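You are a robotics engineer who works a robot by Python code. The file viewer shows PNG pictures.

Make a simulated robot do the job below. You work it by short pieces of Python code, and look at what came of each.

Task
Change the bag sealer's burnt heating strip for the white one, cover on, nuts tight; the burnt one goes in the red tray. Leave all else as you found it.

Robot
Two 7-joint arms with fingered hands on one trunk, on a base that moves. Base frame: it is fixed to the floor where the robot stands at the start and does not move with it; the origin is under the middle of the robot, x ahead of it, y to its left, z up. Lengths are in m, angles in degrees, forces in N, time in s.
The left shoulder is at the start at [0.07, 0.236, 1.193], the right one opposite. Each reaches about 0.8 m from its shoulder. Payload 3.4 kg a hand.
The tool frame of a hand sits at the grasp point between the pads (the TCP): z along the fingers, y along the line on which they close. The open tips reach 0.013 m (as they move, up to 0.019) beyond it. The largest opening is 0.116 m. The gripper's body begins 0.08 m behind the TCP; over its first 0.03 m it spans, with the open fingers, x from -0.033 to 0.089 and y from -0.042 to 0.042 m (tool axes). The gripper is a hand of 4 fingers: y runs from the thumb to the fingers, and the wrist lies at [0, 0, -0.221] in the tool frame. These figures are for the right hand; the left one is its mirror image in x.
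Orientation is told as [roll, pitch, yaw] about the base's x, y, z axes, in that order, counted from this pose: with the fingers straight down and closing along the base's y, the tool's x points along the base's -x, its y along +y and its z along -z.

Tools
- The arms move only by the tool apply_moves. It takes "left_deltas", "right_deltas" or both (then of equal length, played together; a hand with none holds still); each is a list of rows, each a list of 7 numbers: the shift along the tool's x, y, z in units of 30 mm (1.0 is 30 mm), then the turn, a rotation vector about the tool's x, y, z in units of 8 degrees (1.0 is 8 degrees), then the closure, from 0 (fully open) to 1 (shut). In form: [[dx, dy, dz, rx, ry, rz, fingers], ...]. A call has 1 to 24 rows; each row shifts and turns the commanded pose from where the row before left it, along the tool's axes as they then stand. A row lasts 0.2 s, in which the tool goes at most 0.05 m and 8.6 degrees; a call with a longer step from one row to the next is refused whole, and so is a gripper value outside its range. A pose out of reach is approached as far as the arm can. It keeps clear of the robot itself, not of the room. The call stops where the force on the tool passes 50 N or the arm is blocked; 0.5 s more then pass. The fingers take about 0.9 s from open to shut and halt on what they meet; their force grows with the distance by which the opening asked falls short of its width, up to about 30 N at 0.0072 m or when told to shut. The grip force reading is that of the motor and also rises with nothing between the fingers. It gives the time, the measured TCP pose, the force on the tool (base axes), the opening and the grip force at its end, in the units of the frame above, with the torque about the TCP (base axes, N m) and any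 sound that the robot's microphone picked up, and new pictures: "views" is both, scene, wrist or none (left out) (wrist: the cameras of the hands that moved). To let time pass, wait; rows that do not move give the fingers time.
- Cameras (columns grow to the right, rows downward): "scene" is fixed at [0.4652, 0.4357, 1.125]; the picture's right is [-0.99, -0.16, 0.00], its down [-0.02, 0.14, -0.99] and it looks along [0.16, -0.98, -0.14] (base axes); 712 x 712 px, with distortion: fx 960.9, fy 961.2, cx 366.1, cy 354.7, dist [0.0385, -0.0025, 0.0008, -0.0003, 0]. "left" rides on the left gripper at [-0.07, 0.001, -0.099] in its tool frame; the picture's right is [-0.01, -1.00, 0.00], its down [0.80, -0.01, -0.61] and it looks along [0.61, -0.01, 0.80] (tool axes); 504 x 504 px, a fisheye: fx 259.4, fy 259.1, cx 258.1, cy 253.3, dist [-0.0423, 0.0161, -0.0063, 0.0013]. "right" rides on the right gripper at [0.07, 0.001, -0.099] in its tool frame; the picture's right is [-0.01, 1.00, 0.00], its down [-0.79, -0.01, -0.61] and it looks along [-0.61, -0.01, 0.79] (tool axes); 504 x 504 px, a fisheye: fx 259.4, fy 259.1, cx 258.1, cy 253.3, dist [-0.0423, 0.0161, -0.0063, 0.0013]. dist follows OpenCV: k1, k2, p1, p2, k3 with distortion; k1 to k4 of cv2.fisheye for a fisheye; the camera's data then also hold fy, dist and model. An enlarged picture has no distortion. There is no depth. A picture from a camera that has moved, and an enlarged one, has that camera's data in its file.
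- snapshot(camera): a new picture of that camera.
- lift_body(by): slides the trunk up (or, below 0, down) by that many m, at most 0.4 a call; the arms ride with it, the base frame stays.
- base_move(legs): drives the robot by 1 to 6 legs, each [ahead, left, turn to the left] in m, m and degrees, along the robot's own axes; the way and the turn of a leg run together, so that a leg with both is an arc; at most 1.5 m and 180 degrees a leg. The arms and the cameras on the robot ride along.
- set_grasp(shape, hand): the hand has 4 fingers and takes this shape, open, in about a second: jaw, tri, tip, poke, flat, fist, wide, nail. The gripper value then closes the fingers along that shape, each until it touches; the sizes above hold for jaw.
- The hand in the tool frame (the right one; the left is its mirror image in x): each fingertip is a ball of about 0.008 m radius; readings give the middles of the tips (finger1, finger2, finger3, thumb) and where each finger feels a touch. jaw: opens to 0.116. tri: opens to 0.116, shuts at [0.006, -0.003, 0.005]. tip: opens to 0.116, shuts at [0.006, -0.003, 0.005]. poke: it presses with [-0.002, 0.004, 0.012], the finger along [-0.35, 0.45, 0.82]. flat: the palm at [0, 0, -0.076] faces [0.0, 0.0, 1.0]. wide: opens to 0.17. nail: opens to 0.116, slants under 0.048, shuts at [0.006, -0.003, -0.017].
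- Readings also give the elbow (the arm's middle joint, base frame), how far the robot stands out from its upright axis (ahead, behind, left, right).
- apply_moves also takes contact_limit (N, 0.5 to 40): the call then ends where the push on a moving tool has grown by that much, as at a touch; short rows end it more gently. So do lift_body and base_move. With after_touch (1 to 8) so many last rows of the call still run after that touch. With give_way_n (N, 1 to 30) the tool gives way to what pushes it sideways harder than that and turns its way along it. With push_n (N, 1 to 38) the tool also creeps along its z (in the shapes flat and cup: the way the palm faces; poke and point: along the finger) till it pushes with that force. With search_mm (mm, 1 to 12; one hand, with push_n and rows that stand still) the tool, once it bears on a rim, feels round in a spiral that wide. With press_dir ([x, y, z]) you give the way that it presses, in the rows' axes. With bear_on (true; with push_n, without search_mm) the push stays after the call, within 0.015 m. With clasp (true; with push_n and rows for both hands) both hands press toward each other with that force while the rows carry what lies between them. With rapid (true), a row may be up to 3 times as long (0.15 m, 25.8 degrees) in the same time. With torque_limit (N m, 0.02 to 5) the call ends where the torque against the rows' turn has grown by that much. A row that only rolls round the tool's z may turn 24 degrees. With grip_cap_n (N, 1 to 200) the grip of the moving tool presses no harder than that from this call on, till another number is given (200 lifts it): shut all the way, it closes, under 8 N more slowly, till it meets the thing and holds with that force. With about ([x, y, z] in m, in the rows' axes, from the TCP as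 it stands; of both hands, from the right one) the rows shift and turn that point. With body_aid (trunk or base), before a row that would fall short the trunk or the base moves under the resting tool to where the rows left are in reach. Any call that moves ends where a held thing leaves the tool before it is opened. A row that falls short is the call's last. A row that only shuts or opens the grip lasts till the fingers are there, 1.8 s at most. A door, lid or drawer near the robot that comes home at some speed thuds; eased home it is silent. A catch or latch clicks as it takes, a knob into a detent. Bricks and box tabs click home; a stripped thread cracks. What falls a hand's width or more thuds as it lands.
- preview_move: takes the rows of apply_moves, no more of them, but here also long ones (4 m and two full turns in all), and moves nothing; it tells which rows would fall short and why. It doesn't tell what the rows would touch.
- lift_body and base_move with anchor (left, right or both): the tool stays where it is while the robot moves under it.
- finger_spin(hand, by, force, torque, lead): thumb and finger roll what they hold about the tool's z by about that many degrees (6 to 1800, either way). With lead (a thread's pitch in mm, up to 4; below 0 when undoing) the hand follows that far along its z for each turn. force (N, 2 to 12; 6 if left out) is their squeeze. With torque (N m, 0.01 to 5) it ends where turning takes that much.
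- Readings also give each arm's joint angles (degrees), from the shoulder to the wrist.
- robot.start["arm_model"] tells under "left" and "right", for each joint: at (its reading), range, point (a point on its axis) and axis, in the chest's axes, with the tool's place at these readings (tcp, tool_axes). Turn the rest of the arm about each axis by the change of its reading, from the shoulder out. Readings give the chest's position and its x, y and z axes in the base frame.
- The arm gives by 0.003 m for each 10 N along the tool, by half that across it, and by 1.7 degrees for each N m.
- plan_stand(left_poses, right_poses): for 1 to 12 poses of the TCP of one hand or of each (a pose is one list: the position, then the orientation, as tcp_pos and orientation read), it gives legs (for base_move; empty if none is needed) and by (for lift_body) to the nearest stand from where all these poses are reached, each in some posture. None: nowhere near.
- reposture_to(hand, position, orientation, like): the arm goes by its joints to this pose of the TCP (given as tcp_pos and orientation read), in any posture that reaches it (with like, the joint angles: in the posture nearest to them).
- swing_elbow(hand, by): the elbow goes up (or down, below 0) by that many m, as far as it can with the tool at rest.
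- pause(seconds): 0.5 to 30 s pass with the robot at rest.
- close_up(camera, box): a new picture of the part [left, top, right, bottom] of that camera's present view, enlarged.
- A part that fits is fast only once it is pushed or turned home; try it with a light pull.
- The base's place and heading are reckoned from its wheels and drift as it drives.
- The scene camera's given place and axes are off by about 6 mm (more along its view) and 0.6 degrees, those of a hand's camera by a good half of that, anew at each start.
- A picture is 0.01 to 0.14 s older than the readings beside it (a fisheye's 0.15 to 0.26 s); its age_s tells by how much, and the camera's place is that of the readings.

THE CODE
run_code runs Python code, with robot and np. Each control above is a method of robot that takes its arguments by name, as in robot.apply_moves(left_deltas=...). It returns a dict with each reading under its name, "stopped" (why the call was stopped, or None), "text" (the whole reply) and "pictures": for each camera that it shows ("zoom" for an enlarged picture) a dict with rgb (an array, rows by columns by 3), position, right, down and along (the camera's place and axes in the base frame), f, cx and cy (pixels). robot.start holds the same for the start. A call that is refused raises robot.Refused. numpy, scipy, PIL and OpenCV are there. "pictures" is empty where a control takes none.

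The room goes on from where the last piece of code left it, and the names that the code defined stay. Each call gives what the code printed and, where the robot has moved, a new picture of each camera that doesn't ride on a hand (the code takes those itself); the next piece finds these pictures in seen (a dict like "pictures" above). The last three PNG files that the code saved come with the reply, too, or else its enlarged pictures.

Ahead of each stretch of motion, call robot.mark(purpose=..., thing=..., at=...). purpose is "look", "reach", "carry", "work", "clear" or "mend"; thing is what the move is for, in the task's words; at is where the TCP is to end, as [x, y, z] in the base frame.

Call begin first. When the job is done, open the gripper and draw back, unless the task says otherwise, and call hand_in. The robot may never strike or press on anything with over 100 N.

Request:
begin()

```text
The code runs in /workdir/runs/start0.
time: 0.0
left_tcp_pos: [0.477, -0.0754, 1.1121]
left_orientation: [0.1, 0.0, 0.0]
left_wrist_force: [-0.6, -0.3, 1.3]
left_wrist_torque: [0.04, 0.02, -0.02]
left_opening: 0.1159
left_grip_force: 0.0
left_shape: jaw
left_fingertips: [[-0.0191, 0.0663, 0.0053], [0.0189, 0.0658, 0.0049], [0.0191, -0.0666, 0.0054], [-0.0195, -0.0658, 0.0051]]
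left_joint angles: [102.8, -4.9, -79.8, 59.8, -83.4, 104.0, -23.4]
left_elbow: [0.3315, 0.1873, 1.2569]
right_tcp_pos: [0.3762, -0.4279, 1.0467]
right_orientation: [0.1, 0.1, 0.0]
right_wrist_force: [-0.6, 0.1, -0.9]
right_wrist_torque: [0.01, 0.01, 0.02]
right_opening: 0.116
right_grip_force: 0.0
right_shape: jaw
right_fingertips: [[0.0185, 0.0662, 0.0055], [-0.0186, 0.0669, 0.0047], [-0.0194, -0.0653, 0.0059], [0.0188, -0.0668, 0.0048]]
right_joint angles: [-7.9, 85.5, 24.4, 113.3, -87.6, 106.8, 112.4]
right_elbow: [0.0946, -0.5072, 1.1805]
trunk travel left (down, up): [-0.7, 0.24]
robot x, y, heading: [-0.0003, -0.0013, 0.1]
stands out: [0.573, 0.263, 0.291, 0.574]
chest position: [0.0033, -0.0027, 1.1935]
chest axes: [[1.0, 0.0, -0.0025], [0.0, 1.0, 0.0019], [0.0025, -0.0019, 1.0]]
at 0 s; pictures: scene
```

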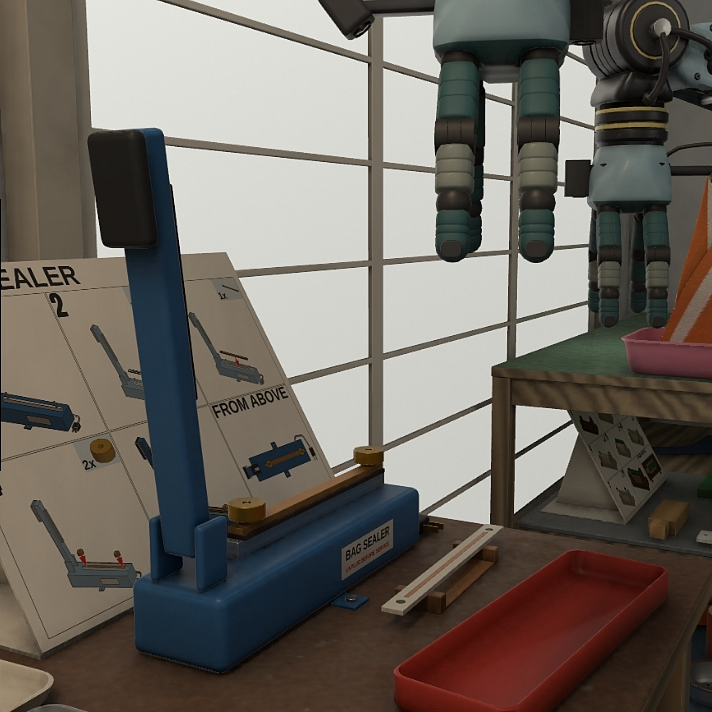

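```python
from PIL import Image
import cv2, json
print(robot.start.keys())
print(robot.start['arm_model'])
def save(p,name): Image.fromarray(p['rgb']).save(name)
P={}
for c in ['left','right']:
    r=robot.snapshot(camera=c); p=r['pictures'][c]; P[c+'0']=p; save(p,c+'0.png')
    print({k:v for k,v in p.items() if k!='rgb'})
r=robot.close_up(camera='scene',box=[0,240,360,600]); p=r['pictures']['zoom']; save(p,'z0.png');print({k:v for k,v in p.items() if k!='rgb'}, p['rgb'].shape)
P['scene0']=robot.start['pictures']['scene']
print({k:v for k,v in P['scene0'].items() if k!='rgb'})
```

```text
dict_keys(['stopped', 'text', 'time', 'left_tcp_pos', 'left_orientation', 'left_wrist_force', 'left_wrist_torque', 'left_opening', 'left_grip_force', 'left_shape', 'left_fingertips', 'left_joint angles', 'left_elbow', 'right_tcp_pos', 'right_orientation', 'right_wrist_force', 'right_wrist_torque', 'right_opening', 'right_grip_force', 'right_shape', 'right_fingertips', 'right_joint angles', 'right_elbow', 'trunk travel left (down, up)', 'robot x, y, heading', 'stands out', 'chest position', 'chest axes', 'pictures', 'arm_model'])
{'left': {'at': [102.77, -4.89, -79.82, 59.8, -83.38, 104.02, -23.35], 'range': [[-66.0, 170.0], [-23.0, 147.0], [-147.0, 147.0], [2.0, 144.0], [-164.0, 164.0], [-115.0, 115.0], [-172.0, 172.0]], 'point': [[0.0671, 0.1715, -0.0001], [0.0671, 0.2384, -0.0002], [0.1467, 0.2314, 0.0181], [0.3292, 0.1871, 0.0652], [0.3923, 0.1127, 0.0924], [0.4714, -0.071, 0.1432], [0.4717, -0.0712, 0.0882]], 'axis': [[0.0, -1.0, 0.0019], [-0.2234, 0.0019, 0.9747], [-0.9712, 0.0849, -0.2227], [0.2051, -0.178, -0.9624], [-0.3836, 0.89, -0.2464], [0.9181, 0.3964, 0.0025], [-0.004, 0.0029, 1.0]], 'slides': [False, False, False, False, False, False, False], 'tcp': [0.4723, -0.0716, -0.0782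], 'tool_axes': [[-1.0, -0.0001, -0.004], [-0.0001, 1.0, -0.0029], [0.004, -0.0029, -1.0]]}, 'right': {'at': [-7.89, 85.53, 24.37, 113.34, -87.63, 106.79, 112.4], 'range': [[-66.0, 170.0], [-23.0, 147.0], [-147.0, 147.0], [2.0, 144.0], [-164.0, 164.0], [-115.0, 115.0], [-172.0, 172.0]], 'point': [[0.0671, -0.1669, 0.0006], [0.0671, -0.2338, 0.0007], [0.0662, -0.3156, -0.0055], [0.0916, -0.5074, -0.0117], [0.1881, -0.4985, 0.0178], [0.3705, -0.4229, 0.0779], [0.3707, -0.4231, 0.0229]], 'axis': [[0.0, -1.0, 0.0019], [-0.9909, 0.0003, 0.1348], [-0.0105, -0.9971, -0.0753], [-0.2863, -0.0692, 0.9556], [0.8838, 0.366, 0.2913], [-0.3815, 0.9244, -0.004], [0.0039, -0.0028, -1.0]], 'slides': [False, False, False, False, False, False, False], 'tcp': [0.3714, -0.4235, -0.1435], 'tool_axes': [[-1.0, -0.0004, -0.0039], [-0.0004, 1.0, -0.0028], [0.0039, -0.0028, -1.0]]}}
{'position': array([ 0.5473, -0.0761,  1.211 ]), 'right': array([ 0.0075, -1.    , -0.0027]), 'down': array([-0.7944, -0.0076,  0.6074]), 'along': array([-0.6074, -0.0025, -0.7944]), 'f': 259.4, 'cx': 258.1, 'cy': 253.3, 'fy': 259.1, 'dist': array([-0.0423,  0.0161, -0.0063,  0.0013]), 'model': 'fisheye', 'age_s': 0.186}
{'position': array([ 0.3081, -0.4261,  1.1469]), 'right': array([9.6e-03, 1.0e+00, 8.0e-04]), 'down': array([ 0.7953, -0.0081,  0.6062]), 'along': array([ 0.6062, -0.0052, -0.7953]), 'f': 259.4, 'cx': 258.1, 'cy': 253.3, 'fy': 259.1, 'dist': array([-0.0423,  0.0161, -0.0063,  0.0013]), 'model': 'fisheye', 'age_s': 0.222}
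{'position': array([0.4652, 0.4357, 1.125 ]), 'right': array([-0.9872, -0.1592,  0.    ]), 'down': array([-0.0219,  0.1357, -0.9905]), 'along': array([ 0.1577, -0.9779, -0.1374]), 'f': 1905.4, 'cx': 721.1, 'cy': 227.1, 'age_s': 0.022} (712, 712, 3)
{'position': array([0.4652, 0.4357, 1.125 ]), 'right': array([-0.9872, -0.1592,  0.    ]), 'down': array([-0.0219,  0.1357, -0.9905]), 'along': array([ 0.1577, -0.9779, -0.1374]), 'f': 960.9, 'cx': 366.1, 'cy': 354.7, 'fy': 961.2, 'dist': array([ 0.0385, -0.0025,  0.0008, -0.0003,  0.    ]), 'model': 'radial', 'age_s': 0.022}
at 0 s; pictures: left0.png, right0.png, z0.png
```

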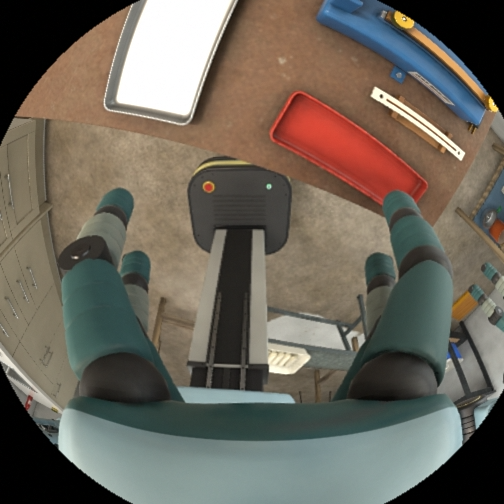

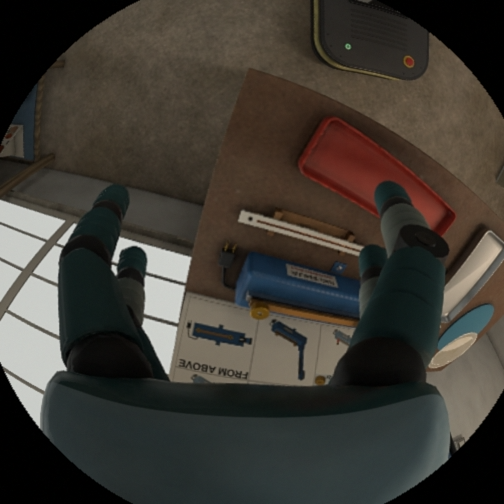

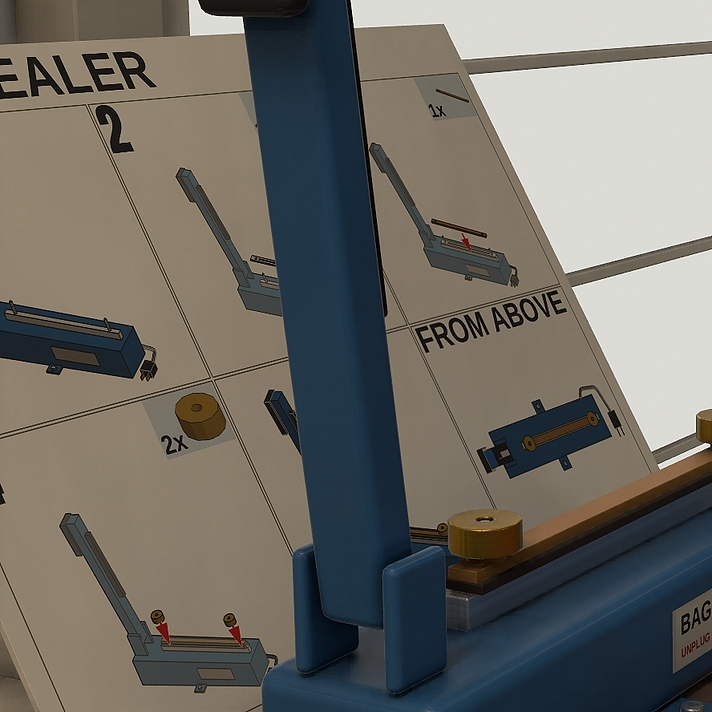

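```python
def zoom(cam,box,name):
    r=robot.close_up(camera=cam,box=box); p=r['pictures']['zoom']; P[name]=p; save(p,name+'.png'); return p
zoom('scene',[200,430,400,630],'z1');zoom('scene',[340,470,540,670],'z2');zoom('right',[180,170,380,370],'z3')
```

```text
at 0 s; pictures: z1.png, z2.png, z3.png
```

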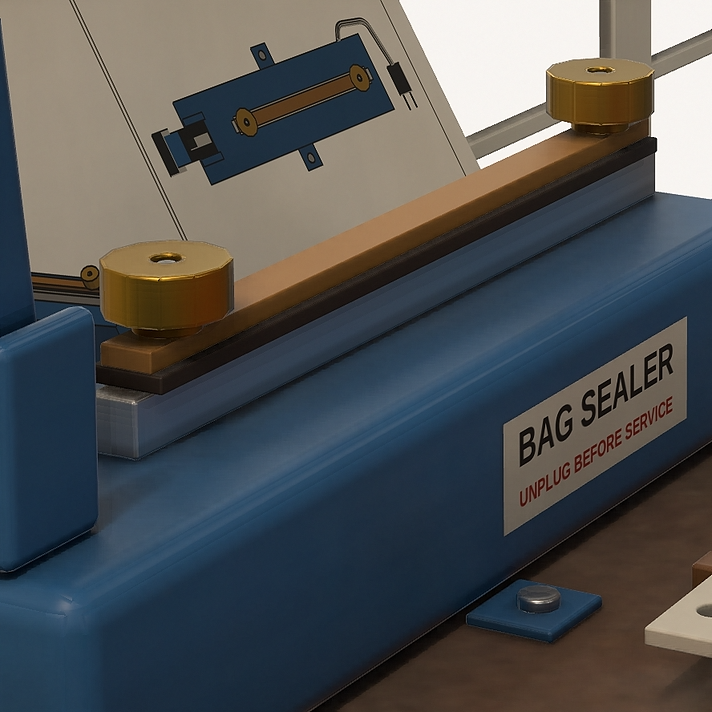

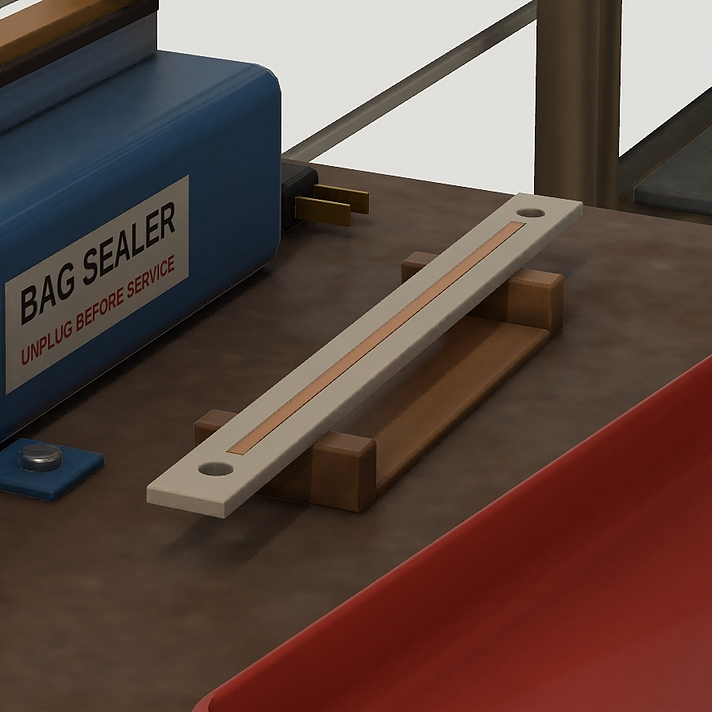

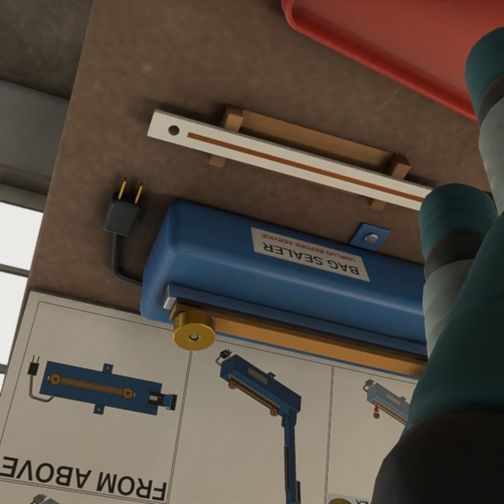

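```python
zoom('left',[354,0,504,150],'z4');zoom('left',[350,60,490,200],'z5');zoom('right',[220,190,310,330],'z6')
for k in ['z4','z5','z6']: print({a:b for a,b in P[k].items() if a!='rgb'},P[k]['rgb'].shape)
```

```text
{'position': array([ 0.5473, -0.0761,  1.211 ]), 'right': array([ 0.0075, -1.    , -0.0027]), 'down': array([-0.7944, -0.0076,  0.6074]), 'along': array([-0.6074, -0.0025, -0.7944]), 'f': 291.7, 'cx': -121.9, 'cy': 625.5, 'age_s': 0.186} (504, 504, 3)
{'position': array([ 0.5473, -0.0761,  1.211 ]), 'right': array([ 0.0075, -1.    , -0.0027]), 'down': array([-0.7944, -0.0076,  0.6074]), 'along': array([-0.6074, -0.0025, -0.7944]), 'f': 261.8, 'cx': -57.7, 'cy': 561.3, 'age_s': 0.186} (504, 504, 3)
{'position': array([ 0.3081, -0.4261,  1.1469]), 'right': array([9.6e-03, 1.0e+00, 8.0e-04]), 'down': array([ 0.7953, -0.0081,  0.6062]), 'along': array([ 0.6062, -0.0052, -0.7953]), 'f': 892.1, 'cx': 226.3, 'cy': 226.5, 'age_s': 0.222} (504, 504, 3)
at 0 s; pictures: z4.png, z5.png, z6.png
```

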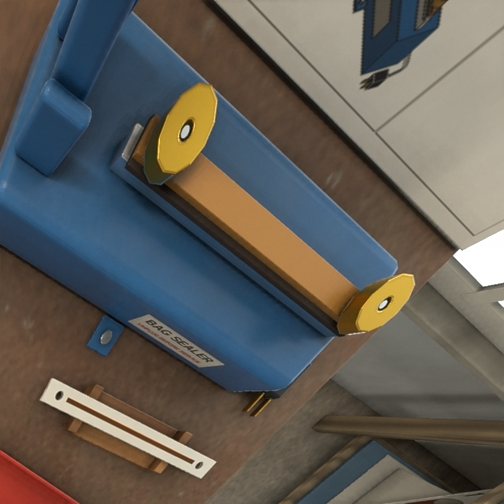

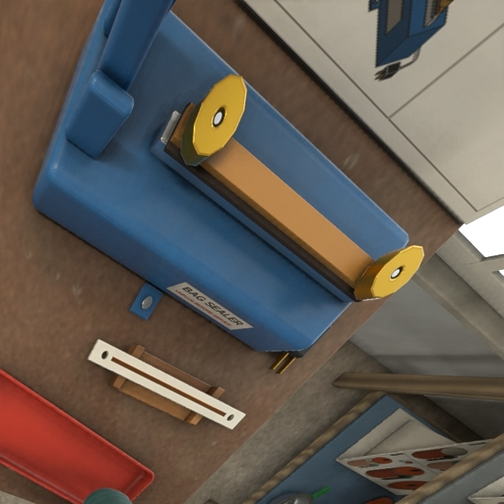

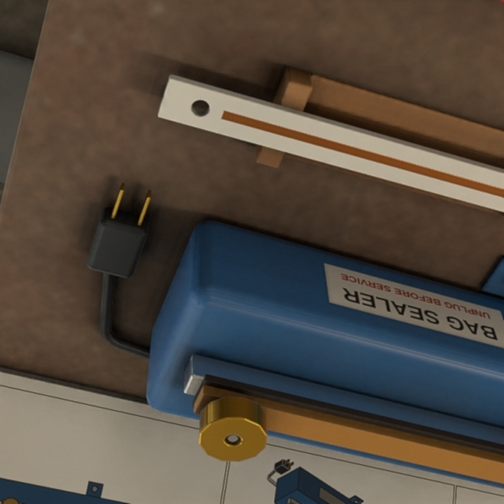

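```python
from scipy.spatial.transform import Rotation as Rot
np.set_printoptions(precision=4,suppress=True,linewidth=150)
def ray(p,u,v):
    K=np.array([[p['f'],0,p['cx']],[0,p.get('fy',p['f']),p['cy']],[0,0,1.]])
    m=p.get('model')
    pt=np.array([[[u,v]]],float)
    if m=='fisheye':
        x=(u-p['cx'])/p['f'];y=(v-p['cy'])/p['fy'];td=np.hypot(x,y);k=p['dist'];t=td
        for _ in range(30): t=td/(1+k[0]*t**2+k[1]*t**4+k[2]*t**6+k[3]*t**8)
        c=np.array([x/td*np.sin(t),y/td*np.sin(t),np.cos(t)])
    elif m=='radial':
        x,y=cv2.undistortPoints(pt,K,np.array(p['dist']))[0,0];c=np.array([x,y,1])
    else: c=np.array([(u-p['cx'])/p['f'],(v-p['cy'])/p['f'],1])
    d=c[0]*np.array(p['right'])+c[1]*np.array(p['down'])+c[2]*np.array(p['along'])
    return np.array(p['position']),d/np.linalg.norm(d)
def proj(p,X):
    d=np.array(X)-np.array(p['position']);c=np.array([d@p['right'],d@p['down'],d@p['along']])
    m=p.get('model')
    if m=='fisheye':
        r=np.hypot(c[0],c[1]);t=np.arctan2(r,c[2]);k=p['dist'];td=t*(1+k[0]*t**2+k[1]*t**4+k[2]*t**6+k[3]*t**8)
        return np.array([p['cx']+p['f']*td*c[0]/r,p['cy']+p['fy']*td*c[1]/r])
    if m=='radial':
        K=np.array([[p['f'],0,p['cx']],[0,p.get('fy',p['f']),p['cy']],[0,0,1.]])
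        return cv2.projectPoints(c.reshape(1,1,3),np.zeros(3),np.zeros(3),K,np.array(p['dist']))[0][0,0]
    return np.array([p['cx']+p['f']*c[0]/c[2],p['cy']+p['f']*c[1]/c[2]])
def tri(obs,verbose=True):
    A=np.zeros((3,3));b=np.zeros(3);R=[]
    for n,u,v in obs:
        o,d=ray(P[n],u,v);M=np.eye(3)-np.outer(d,d);A+=M;b+=M@o;R.append((o,d))
    X=np.linalg.solve(A,b)
    res=[np.linalg.norm(np.cross(X-o,d))*1000 for o,d in R]
    if verbose: print(X,np.round(res,1))
    return X
def onz(n,u,v,z):
    o,d=ray(P[n],u,v);return o+d*(z-o[2])/d[2]
print('nutA (by hinge)');tri([('z1',166,257),('z4',186,131)])
print('nutB');tri([('z1',600,69),('z4',384,304),('z6',233,439)]);tri([('z1',600,69),('z4',384,304)]);tri([('z1',600,69),('z6',233,439)])
print('white holes');tri([('z2',216,468),('z4',59,396)]);tri([('z2',531,212),('z4',199,465),('z6',201,107)])
print('foot screw');tri([('z2',40,452),('z4',106,337),('z3',372,239)])
```

```text
nutA (by hinge)
[ 0.6672 -0.2452  0.9154] [0.9 0.9]
nutB
[ 0.6018 -0.4267  0.9124] [2.9 2.7 4.5]
[ 0.6025 -0.4231  0.9163] [1.2 1.2]
[ 0.5997 -0.4263  0.9128] [3.5 3.5]
white holes
[ 0.552 -0.256  0.84 ] [1.8 1.8]
[ 0.4898 -0.4388  0.8375] [2.9 4.  4.9]
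foot screw
[ 0.5943 -0.2895  0.8252] [2.1 3.8 4.8]
at 0 s; pictures: none, as the robot has not moved
```

```python
zoom('scene',[210,480,290,560],'z7');zoom('scene',[330,430,410,510],'z8');zoom('scene',[370,560,450,640],'z9')
```

```text
at 0 s; pictures: z7.png, z8.png, z9.png
```

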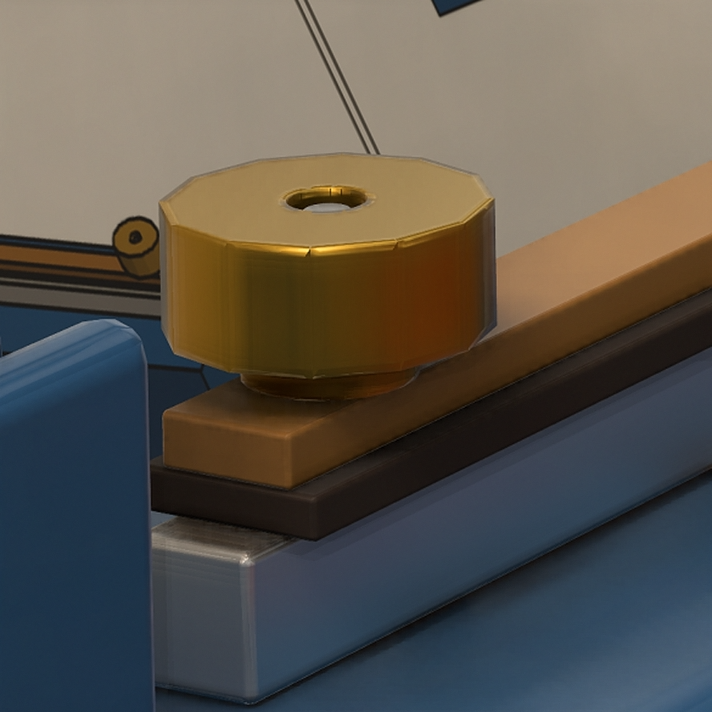

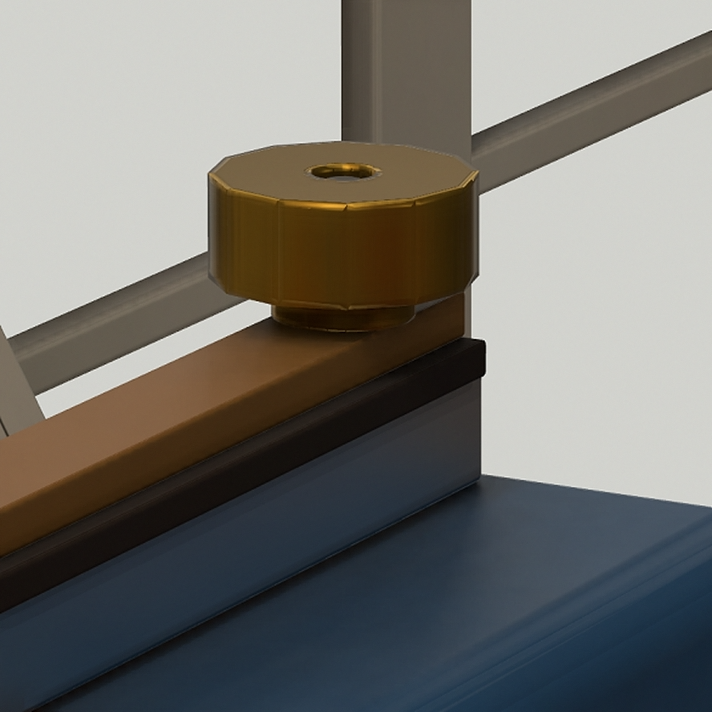

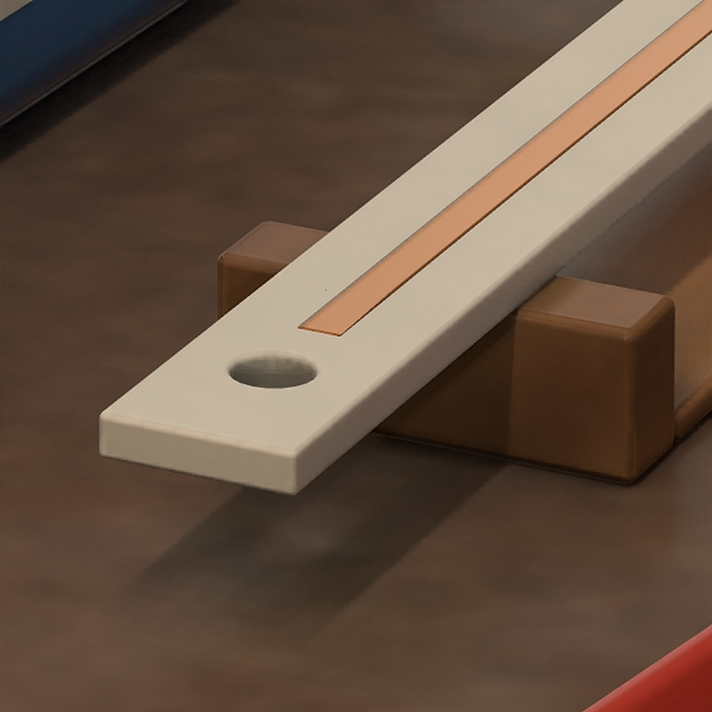

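```python
A=np.array([0.6672,-0.2452,0.9154]);B=np.array([0.6020,-0.4245,0.915])
ua=(A-B);ua[2]=0;ua/=np.linalg.norm(ua); wa=np.array([ua[1],-ua[0],0]); C=(A+B)/2
print(ua,wa,np.degrees(np.arctan2(ua[1],ua[0])))
def uw(X): d=X-C; return np.array([d@ua,d@wa,X[2]])
def onw(n,u,v,w):
    o,d=ray(P[n],u,v); return o+d*((w-(o-C)@wa)/(d@wa))
zt=0.820
print('table corner', tri([('right0',249,68),('scene0',712,560)]))
for n,pts in [('left0',[(20,119),(110,121),(200,141),(300,178),(380,212),(440,215),(470,170)]),('right0',[(249,68),(340,102),(420,150),(490,210),(215,170),(186,290)]),('scene0',[(430,517),(600,538),(712,558),(660,700)])]:
    for u,v in pts: X=onz(n,u,v,zt); print(n,u,v,X,uw(X))
print('tray rim')
for n,pts in [('left0',[(298,93),(272,134),(427,186)]),('right0',[(328,118),(299,165),(455,213)]),('scene0',[(575,550),(668,570),(394,675)])]:
    for u,v in pts: X=onz(n,u,v,0.842); print(n,u,v,X,uw(X))
print('lever (near side w=-0.012)')
for u,v in [(163,130),(172,190),(207,510),(190,555),(145,133)]: X=onw('scene0',u,v,-0.012); print(X,uw(X))
print('ears'); 
for u,v in [(226,518),(197,528),(226,578)]: X=onw('scene0',u,v,-0.022); print(X,uw(X))
print('board foot'); 
for n,u,v in [('scene0',42,658),('right0',186,293),('z4',460,248),('z4',210,0)]: X=onz(n,u,v,zt); print(X,uw(X))
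print('body foot')
for n,u,v in [('scene0',222,674),('scene0',136,655),('scene0',418,545)]: X=onz(n,u,v,zt); print(X,uw(X))
print('rest foot',onz('z9',632,485,zt),uw(onz('z9',632,485,zt)))
```

```text
[0.3417 0.9398 0.    ] [ 0.9398 -0.3417  0.    ] 70.01689347810002
[ 0.2872 -0.437   0.8237] [4.5 4.5]
table corner [ 0.2872 -0.437   0.8237]
left0 20 119 [0.5858 0.4064 0.82  ] [ 0.68   -0.2992  0.82  ]
left0 110 121 [0.519  0.1672 0.82  ] [ 0.4323 -0.2802  0.82  ]
left0 200 141 [0.4641 0.0132 0.82  ] [ 0.2688 -0.2792  0.82  ]
left0 300 178 [ 0.4015 -0.1435  0.82  ] [ 0.1002 -0.2845  0.82  ]
left0 380 212 [ 0.3464 -0.3013  0.82  ] [-0.0669 -0.2823  0.82  ]
left0 440 215 [ 0.352  -0.4536  0.82  ] [-0.2081 -0.225   0.82  ]
left0 470 170 [ 0.4637 -0.5023  0.82  ] [-0.2157 -0.1034  0.82  ]
right0 249 68 [ 0.2825 -0.4363  0.82  ] [-0.2157 -0.2962  0.82  ]
right0 340 102 [ 0.3215 -0.3241  0.82  ] [-0.0969 -0.298   0.82  ]
right0 420 150 [ 0.3705 -0.1909  0.82  ] [ 0.045  -0.2974  0.82  ]
right0 490 210 [0.4535 0.0341 0.82  ] [ 0.2849 -0.2962  0.82  ]
right0 215 170 [ 0.4177 -0.484   0.82  ] [-0.2143 -0.1528  0.82  ]
right0 186 290 [ 0.6415 -0.5626  0.82  ] [-0.2117  0.0843  0.82  ]
scene0 430 517 [ 0.5538 -0.5319  0.82  ] [-0.2128 -0.0086  0.82  ]
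scene0 600 538 [ 0.3847 -0.4926  0.82  ] [-0.2337 -0.1809  0.82  ]
scene0 712 558 [ 0.2886 -0.453   0.82  ] [-0.2293 -0.2848  0.82  ]
scene0 660 700 [ 0.3721 -0.173   0.82  ] [ 0.0624 -0.302   0.82  ]
tray rim
left0 298 93 [ 0.5404 -0.1294  0.842 ] [ 0.1609 -0.1587  0.842 ]
left0 272 134 [ 0.4773 -0.0953  0.842 ] [ 0.1714 -0.2297  0.842 ]
left0 427 186 [ 0.4184 -0.3756  0.842 ] [-0.1122 -0.1892  0.842 ]
right0 328 118 [ 0.3424 -0.3445  0.842 ] [-0.109  -0.2713  0.842 ]
right0 299 165 [ 0.4048 -0.3767  0.842 ] [-0.1178 -0.2017  0.842 ]
right0 455 213 [ 0.4589 -0.0976  0.842 ] [ 0.163  -0.2462  0.842 ]
scene0 575 550 [ 0.4144 -0.3893  0.842 ] [-0.1264 -0.1883  0.842 ]
scene0 668 570 [ 0.3422 -0.3531  0.842 ] [-0.1171 -0.2686  0.842 ]
scene0 394 675 [ 0.5392 -0.1339  0.842 ] [ 0.1563 -0.1583  0.842 ]
lever (near side w=-0.012)
[ 0.6884 -0.1519  1.1812] [ 0.1903 -0.012   1.1812]
[ 0.6861 -0.1582  1.1446] [ 0.1836 -0.012   1.1446]
[ 0.6767 -0.1841  0.927 ] [ 0.1561 -0.012   0.927 ]
[ 0.6832 -0.1661  0.9007] [ 0.1751 -0.012   0.9007]
[ 0.694  -0.1364  1.1781] [ 0.2068 -0.012   1.1781]
ears
[ 0.6645 -0.1883  0.9206] [ 0.148  -0.022   0.9206]
[ 0.6752 -0.1588  0.9224] [ 0.1794 -0.022   0.9224]
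[ 0.6649 -0.1871  0.8777] [ 0.1492 -0.022   0.8777]
board foot
[ 0.7933 -0.1661  0.82  ] [0.2128 0.0915 0.82  ]
[ 0.6496 -0.5643  0.82  ] [-0.2105  0.0925  0.82  ]
[ 0.6547 -0.5661  0.82  ] [-0.2105  0.0979  0.82  ]
[ 0.753  -0.2854  0.82  ] [0.0869 0.0943 0.82  ]
body foot
[ 0.6606 -0.1614  0.82  ] [ 0.1719 -0.0348  0.82  ]
[ 0.7297 -0.1801  0.82  ] [0.178  0.0365 0.82  ]
[ 0.5569 -0.443   0.82  ] [-0.1282 -0.0361  0.82  ]
rest foot [ 0.5218 -0.2839  0.82  ] [ 0.0094 -0.1235  0.82  ]
at 0 s; pictures: none, as the robot has not moved
```

```python
print('led',tri([('left0',269,186),('right0',348,46)]));print('btn',tri([('left0',208,187),('right0',409,62)]))
def W(u,w,z): X=C+u*ua+w*wa; X[2]=z; return X
pose=lambda u,w,z,yaw=70: list(map(float,W(u,w,z)))+[0,0,yaw]
rp=[pose(0.095,0,0.91),pose(0.095,0,0.96),pose(-0.095,0,0.91),pose(0,0,0.9),pose(0.02,-0.21,0.84),pose(-0.05,-0.1,0.845),pose(0.15,-0.1,0.835)]
lp=[pose(0,0,0.905),pose(0,0,0.96),pose(0.25,-0.12,1.0)]
print(robot.plan_stand(left_poses=lp,right_poses=rp))
zoom('scene',[612,560,712,712],'z10');zoom('left',[150,120,330,300],'z11');zoom('right',[220,0,440,160],'z12')
```

```text
[ 0.1278 -0.1178  0.215 ] [8.4 8.4]
led [ 0.1278 -0.1178  0.215 ]
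[0.1291 0.135  0.2181] [5.4 5.4]
btn [0.1291 0.135  0.2181]
{'stopped': None, 'text': 'legs: [[0.375, -0.075, 0.0], [0.0, 0.0, -30.0]]\nby: 0.2', 'legs': [[0.375, -0.075, 0.0], [0.0, 0.0, -30.0]], 'by': 0.2, 'pictures': {}}
at 0 s; pictures: scene, z10.png, z11.png, z12.png
```

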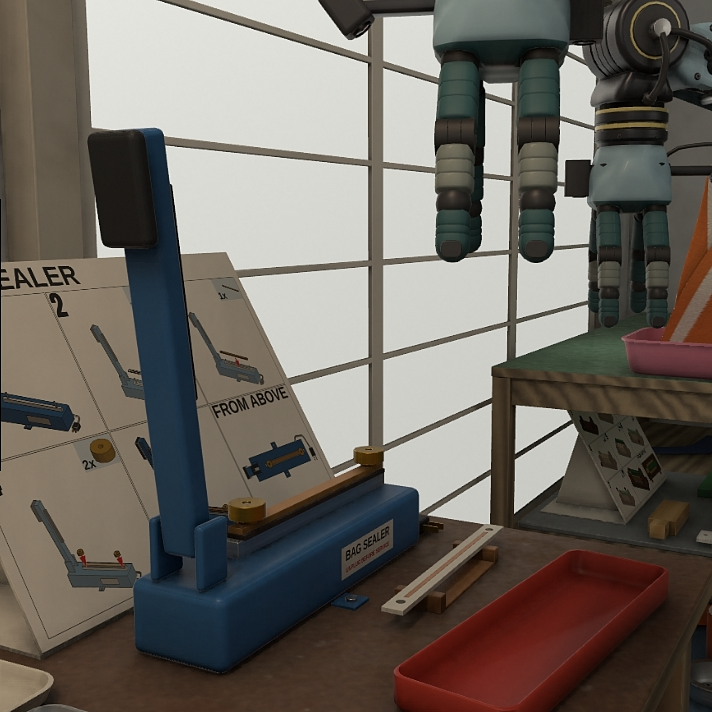

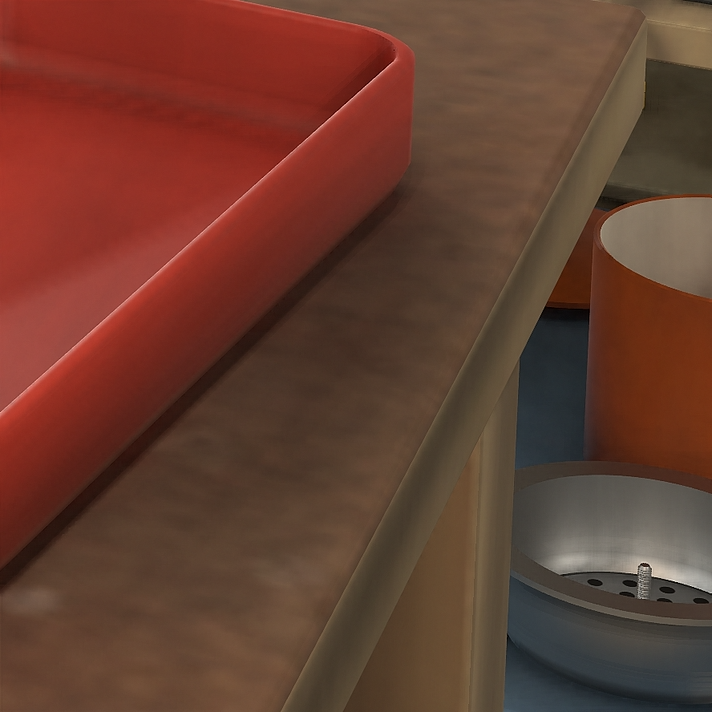

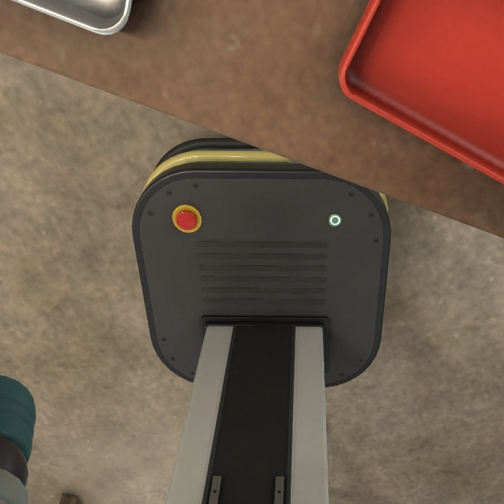

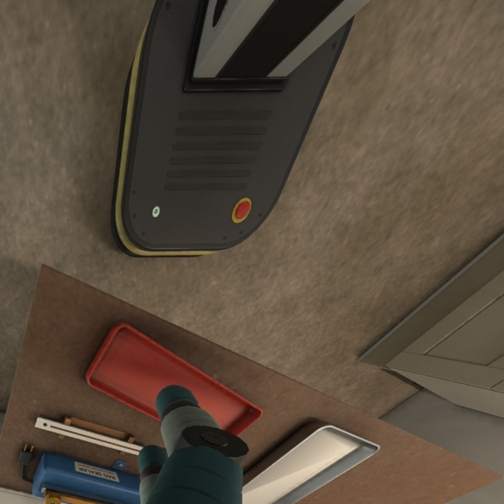

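```python
for u,v in [(230,172),(133,225),(391,230),(260,325)]: print(onz('z11',u,v,0.21))
print(onz('z11',225,140,0.1), onz('z12',160,257,0.1))
from scipy.optimize import least_squares
AM=robot.start['arm_model']
def fk(h,q):
    m=AM[h];R=np.eye(3);t=np.zeros(3);pts=[]
    for i in range(7):
        a=np.array(m['axis'][i]);a=a/np.linalg.norm(a);p=np.array(m['point'][i])
        pts.append(R@p+t)
        Ri=Rot.from_rotvec(a*np.radians(q[i]-m['at'][i])).as_matrix()
        t=R@(p-Ri@p)+t;R=R@Ri
    return R@np.array(m['tcp'])+t,R@np.array(m['tool_axes']).T,pts
R0=np.diag([-1.,1,-1])
def Rof(o): return Rot.from_euler('xyz',o,degrees=True).as_matrix()@R0
def ik(h,pos,R,q0=None,wreg=1e-4):
    m=AM[h];rg=np.array(m['range']);q0=np.array(m['at'] if q0 is None else q0,float)
    def f(q):
        p,Rr,_=fk(h,q);return np.r_[(p-pos)*10,Rot.from_matrix(Rr@R.T).as_rotvec()*2,(q-q0)*wreg]
    s=least_squares(f,np.clip(q0,rg[:,0]+3.1,rg[:,1]-3.1),bounds=(rg[:,0]+3,rg[:,1]-3))
    p,Rr,pts=fk(h,s.x);return s.x,np.linalg.norm(p-pos),pts
def test(us,ws,head,zc):
    o=W(us,ws,zc);Rb=Rot.from_euler('z',head,degrees=True).as_matrix()
    print('stand',o,head)
    for h,L in (('right',rp),('left',lp)):
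        q=None
        for ps in L:
            q,e,pts=ik(h,Rb.T@(np.array(ps[:3])-o),Rb.T@Rof(ps[3:]),q)
            print(h,uw(np.array(ps[:3])).round(3),q.round(0),round(e,4),'elbow',uw(Rb@pts[3]+o).round(2))
test(0.05,-0.50,-20,1.1935)
```

```text
[0.2111 0.051  0.21  ]
[0.1187 0.2241 0.21  ]
[ 0.1135 -0.22    0.21  ]
[-0.0814  0.0138  0.21  ]
[0.23   0.0698 0.1   ] [ 0.2111 -0.0262  0.1   ]
stand [ 0.1818 -0.117   1.1935] -20
right [0.095 0.    0.91 ] [-63. 144.  54. 115. -80.  40.  71.] 0.1156 elbow [-0.33 -0.22  1.29]
right [0.095 0.    0.96 ] [-63. 144.  60. 113. -77.  47.  70.] 0.0992 elbow [-0.32 -0.22  1.29]
right [-0.095 -0.     0.91 ] [-63. 144.  46. 102. -73.  54.  53.] 0.0252 elbow [-0.33 -0.22  1.28]
right [0.  0.  0.9] [-63. 144.  49. 110. -78.  45.  64.] 0.0685 elbow [-0.33 -0.22  1.28]
right [ 0.02 -0.21  0.84] [ -63.  144.   42.  138. -101.   40.   97.] 0.0684 elbow [-0.33 -0.22  1.28]
right [-0.05  -0.1    0.845] [-63. 144.  40. 121. -88.  42.  75.] 0.0409 elbow [-0.33 -0.22  1.28]
right [ 0.15  -0.1    0.835] [-63. 144.  48. 128. -92.  31.  87.] 0.1612 elbow [-0.33 -0.22  1.28]
left [0.    0.    0.905] [ 82.  -1. -91.  62. -97.  86.  63.] 0.0 elbow [ 0.26 -0.16  1.15]
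left [0.   0.   0.96] [ 87.   0. -88.  64. -94.  91.  64.] 0.0 elbow [ 0.26 -0.16  1.18]
left [ 0.25 -0.12  1.  ] [ 88.  60. -83. 125. -87.  95.  65.] 0.0 elbow [ 0.51 -0.27  1.19]
at 0 s; pictures: none, as the robot has not moved
```

```python
seed={'right':[85,25,-80,80,-90,90,50],'left':[85,10,-85,70,-90,90,60]}
def test(us,ws,head,zc):
    o=W(us,ws,zc);Rb=Rot.from_euler('z',head,degrees=True).as_matrix()
    print('stand',o,head)
    for h,L in (('right',rp),('left',lp)):
        for ps in L:
            q,e,pts=ik(h,Rb.T@(np.array(ps[:3])-o),Rb.T@Rof(ps[3:]),seed[h])
            print(h,uw(np.array(ps[:3])).round(3),q.round(0),round(e,4),'elbow',uw(Rb@pts[3]+o).round(2))
test(0.05,-0.50,-20,1.1935)
test(0.05,-0.46,-20,1.1935)
for ps in rp: print(robot.plan_stand(right_poses=[ps])['text'].replace('\n',' '))
for ps in lp: print(robot.plan_stand(left_poses=[ps])['text'].replace('\n',' '))
```

```text
stand [ 0.1818 -0.117   1.1935] -20
right [0.095 0.    0.91 ] [ 81.   1. -89.  65. -99.  87.  63.] 0.0 elbow [-0.16 -0.16  1.15]
right [0.095 0.    0.96 ] [ 86.   2. -86.  66. -95.  92.  64.] 0.0 elbow [-0.16 -0.16  1.18]
right [-0.095 -0.     0.91 ] [ 79.  37. -87.  91. -98.  87.  54.] 0.0 elbow [-0.32 -0.2   1.15]
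right [0.  0.  0.9] [  79.   20.  -88.   81. -100.   86.   61.] 0.0 elbow [-0.25 -0.17  1.15]
right [ 0.02 -0.21  0.84] [  66.   27.  -96.  122. -117.   87.   97.] 0.0 elbow [-0.28 -0.2   1.09]
right [-0.05  -0.1    0.845] [  71.   38.  -92.  109. -109.   82.   73.] 0.0 elbow [-0.33 -0.21  1.12]
right [ 0.15  -0.1    0.835] [  72.   -3.  -95.   76. -107.   82.   81.] 0.0 elbow [-0.14 -0.18  1.11]
left [0.    0.    0.905] [ 82.  -1. -91.  62. -97.  85.  63.] 0.0 elbow [ 0.26 -0.16  1.15]
left [0.   0.   0.96] [ 87.   0. -88.  64. -94.  91.  64.] 0.0 elbow [ 0.26 -0.16  1.18]
left [ 0.25 -0.12  1.  ] [ 87.  60. -82. 125. -88.  96.  65.] 0.0 elbow [ 0.51 -0.27  1.19]
stand [ 0.2194 -0.1307  1.1935] -20
right [0.095 0.    0.91 ] [ 80.   6. -89.  78. -99.  88.  72.] 0.0 elbow [-0.18 -0.12  1.15]
right [0.095 0.    0.96 ] [ 85.   6. -86.  79. -95.  92.  72.] 0.0 elbow [-0.19 -0.12  1.17]
right [-0.095 -0.     0.91 ] [ 78.  42. -87. 102. -99.  87.  60.] 0.0 elbow [-0.34 -0.17  1.15]
right [0.  0.  0.9] [  78.   24.  -89.   93. -101.   87.   68.] 0.0 elbow [-0.27 -0.14  1.14]
right [ 0.02 -0.21  0.84] [  64.   27.  -98.  128. -120.   90.  103.] 0.0 elbow [-0.28 -0.16  1.08]
right [-0.05  -0.1    0.845] [  70.   41.  -93.  118. -112.   83.   79.] 0.0 elbow [-0.34 -0.18  1.11]
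right [ 0.15  -0.1    0.835] [  70.   -1.  -95.   85. -109.   83.   88.] 0.0 elbow [-0.15 -0.14  1.1 ]
left [0.    0.    0.905] [ 81.   4. -92.  75. -98.  86.  72.] 0.0 elbow [ 0.28 -0.12  1.15]
left [0.   0.   0.96] [ 86.   4. -88.  77. -94.  91.  72.] 0.0 elbow [ 0.28 -0.12  1.18]
left [ 0.25 -0.12  1.  ] [ 87.  65. -81. 135. -86.  96.  70.] 0.0 elbow [ 0.52 -0.25  1.19]
legs: [[0.15, 0.0, 0.0]] by: 0.0
legs: [[0.15, 0.0, 0.0]] by: 0.0
legs: [[0.15, 0.0, 0.0]] by: 0.0
legs: [[0.15, 0.0, 0.0]] by: 0.0
legs: [] by: 0.0
legs: [[0.075, 0.0, 0.0]] by: 0.0
legs: [[0.075, 0.075, 0.0]] by: 0.0
legs: [[0.15, -0.15, 0.0], [0.0, 0.0, -30.0]] by: 0.0
legs: [[0.15, -0.15, 0.0], [0.0, 0.0, -30.0]] by: 0.0
legs: [[0.15, -0.075, 0.0]] by: 0.0
at 0 s; pictures: scene
```

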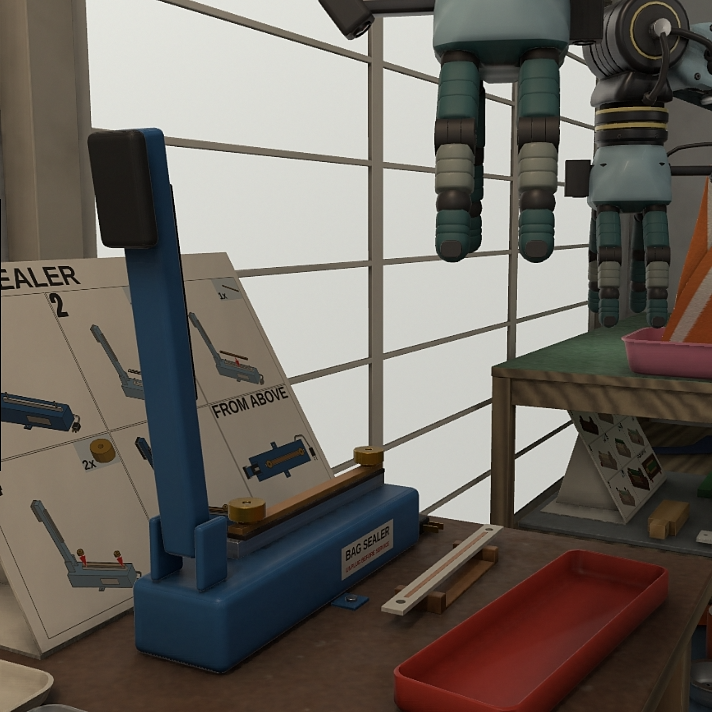

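```python
tgt=W(0.035,-0.515,0)
al=Rot.from_euler('z',10,degrees=True).apply(tgt)/0.995
print(tgt,al)
robot.mark(purpose='reach',thing='nuts of the bag sealer',at=[float(x) for x in W(-0.39,-0.14,1.047)])
r=robot.base_move(legs=[[float(al[0]),float(al[1]),-20]])
print(r['text']); S=r
for c in ['left','right']:
    p=robot.snapshot(camera=c)['pictures'][c]; P[c+'1']=p; save(p,c+'1.png')
```

```text
[ 0.1626 -0.126   0.    ] [ 0.1829 -0.0963  0.    ]
time: 2.5
left_tcp_pos: [0.5852, -0.3596, 1.113]
left_orientation: [0.1, 0.2, -19.9]
left_wrist_force: [-0.2, 0.3, 0.1]
left_wrist_torque: [-0.02, 0.0, -0.02]
left_opening: 0.1159
left_grip_force: 0.0
left_shape: jaw
left_fingertips: [[-0.0191, 0.0663, 0.0053], [0.0189, 0.0658, 0.0049], [0.0191, -0.0666, 0.0054], [-0.0195, -0.0658, 0.0051]]
left_joint angles: [102.8, -4.9, -79.8, 59.7, -83.3, 104.1, -23.4]
left_elbow: [0.5369, -0.0644, 1.2593]
right_tcp_pos: [0.3703, -0.6564, 1.0466]
right_orientation: [0.0, 0.0, -19.9]
right_wrist_force: [1.2, -0.1, -0.1]
right_wrist_torque: [0.02, 0.01, 0.01]
right_opening: 0.116
right_grip_force: 0.1
right_shape: jaw
right_fingertips: [[0.0185, 0.0662, 0.0055], [-0.0186, 0.0669, 0.0047], [-0.0194, -0.0653, 0.0059], [0.0188, -0.0668, 0.0048]]
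right_joint angles: [-7.9, 85.7, 24.3, 113.2, -87.4, 106.7, 112.3]
right_elbow: [0.0794, -0.6395, 1.1826]
trunk travel left (down, up): [-0.7, 0.24]
robot x, y, heading: [0.1624, -0.1257, -19.9]
stands out: [0.573, 0.263, 0.291, 0.574]
chest position: [0.1636, -0.1299, 1.1946]
chest axes: [[0.94, -0.3413, -0.002], [0.3413, 0.94, 0.0014], [0.0014, -0.002, 1.0]]
at 2 s; pictures: scene, left1.png, right1.png
```

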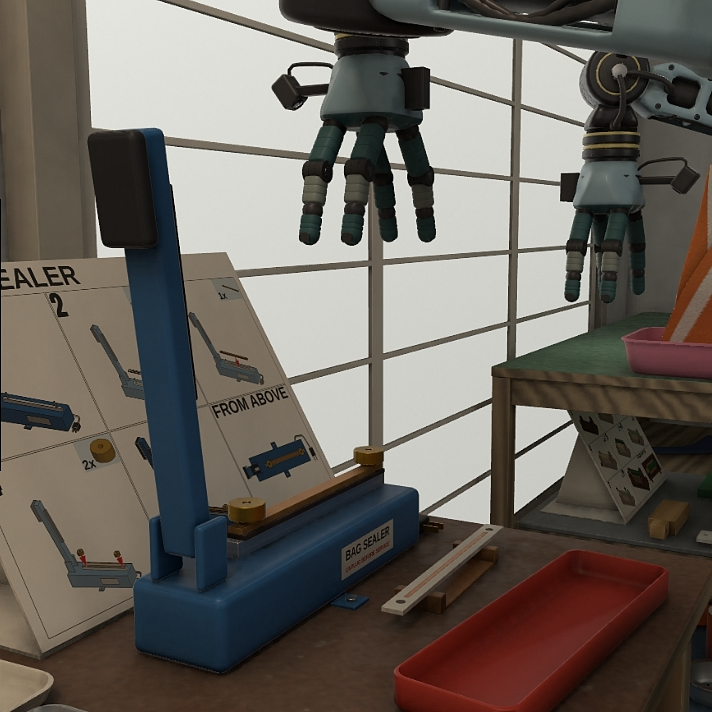

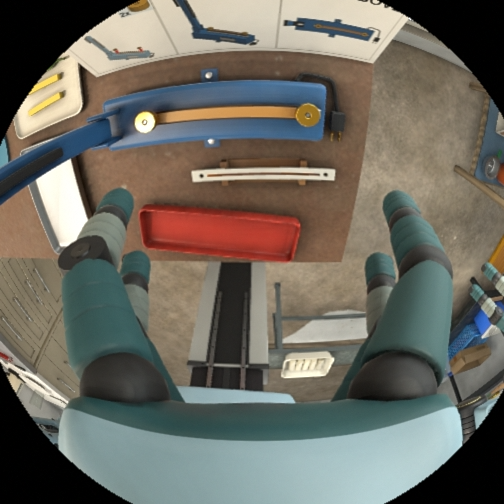

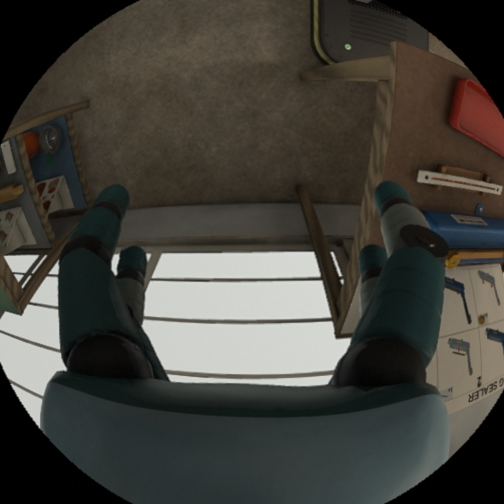

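```python
P['scene1']=seen['scene']
zoom('left',[120,80,230,190],'a1');zoom('left',[250,90,360,200],'a2');zoom('left',[130,150,330,280],'a3')
for k in ['a1','a2','a3']: print({a:b for a,b in P[k].items() if a!='rgb'},P[k]['rgb'].shape)
```

```text
{'position': array([ 0.6513, -0.385 ,  1.2088]), 'right': array([-0.3311, -0.9436, -0.0013]), 'down': array([-0.7502,  0.2624,  0.6068]), 'along': array([-0.5723,  0.2019, -0.7948]), 'f': 730.1, 'cx': 565.9, 'cy': 687.1, 'age_s': 0.177} (504, 504, 3)
{'position': array([ 0.6513, -0.385 ,  1.2088]), 'right': array([-0.3311, -0.9436, -0.0013]), 'down': array([-0.7502,  0.2624,  0.6068]), 'along': array([-0.5723,  0.2019, -0.7948]), 'f': 848.7, 'cx': 55.2, 'cy': 681.4, 'age_s': 0.177} (504, 504, 3)
{'position': array([ 0.6513, -0.385 ,  1.2088]), 'right': array([-0.3311, -0.9436, -0.0013]), 'down': array([-0.7502,  0.2624,  0.6068]), 'along': array([-0.5723,  0.2019, -0.7948]), 'f': 566.8, 'cx': 331.1, 'cy': 353.3, 'age_s': 0.177} (504, 504, 3)
at 2 s; pictures: a1.png, a2.png, a3.png
```

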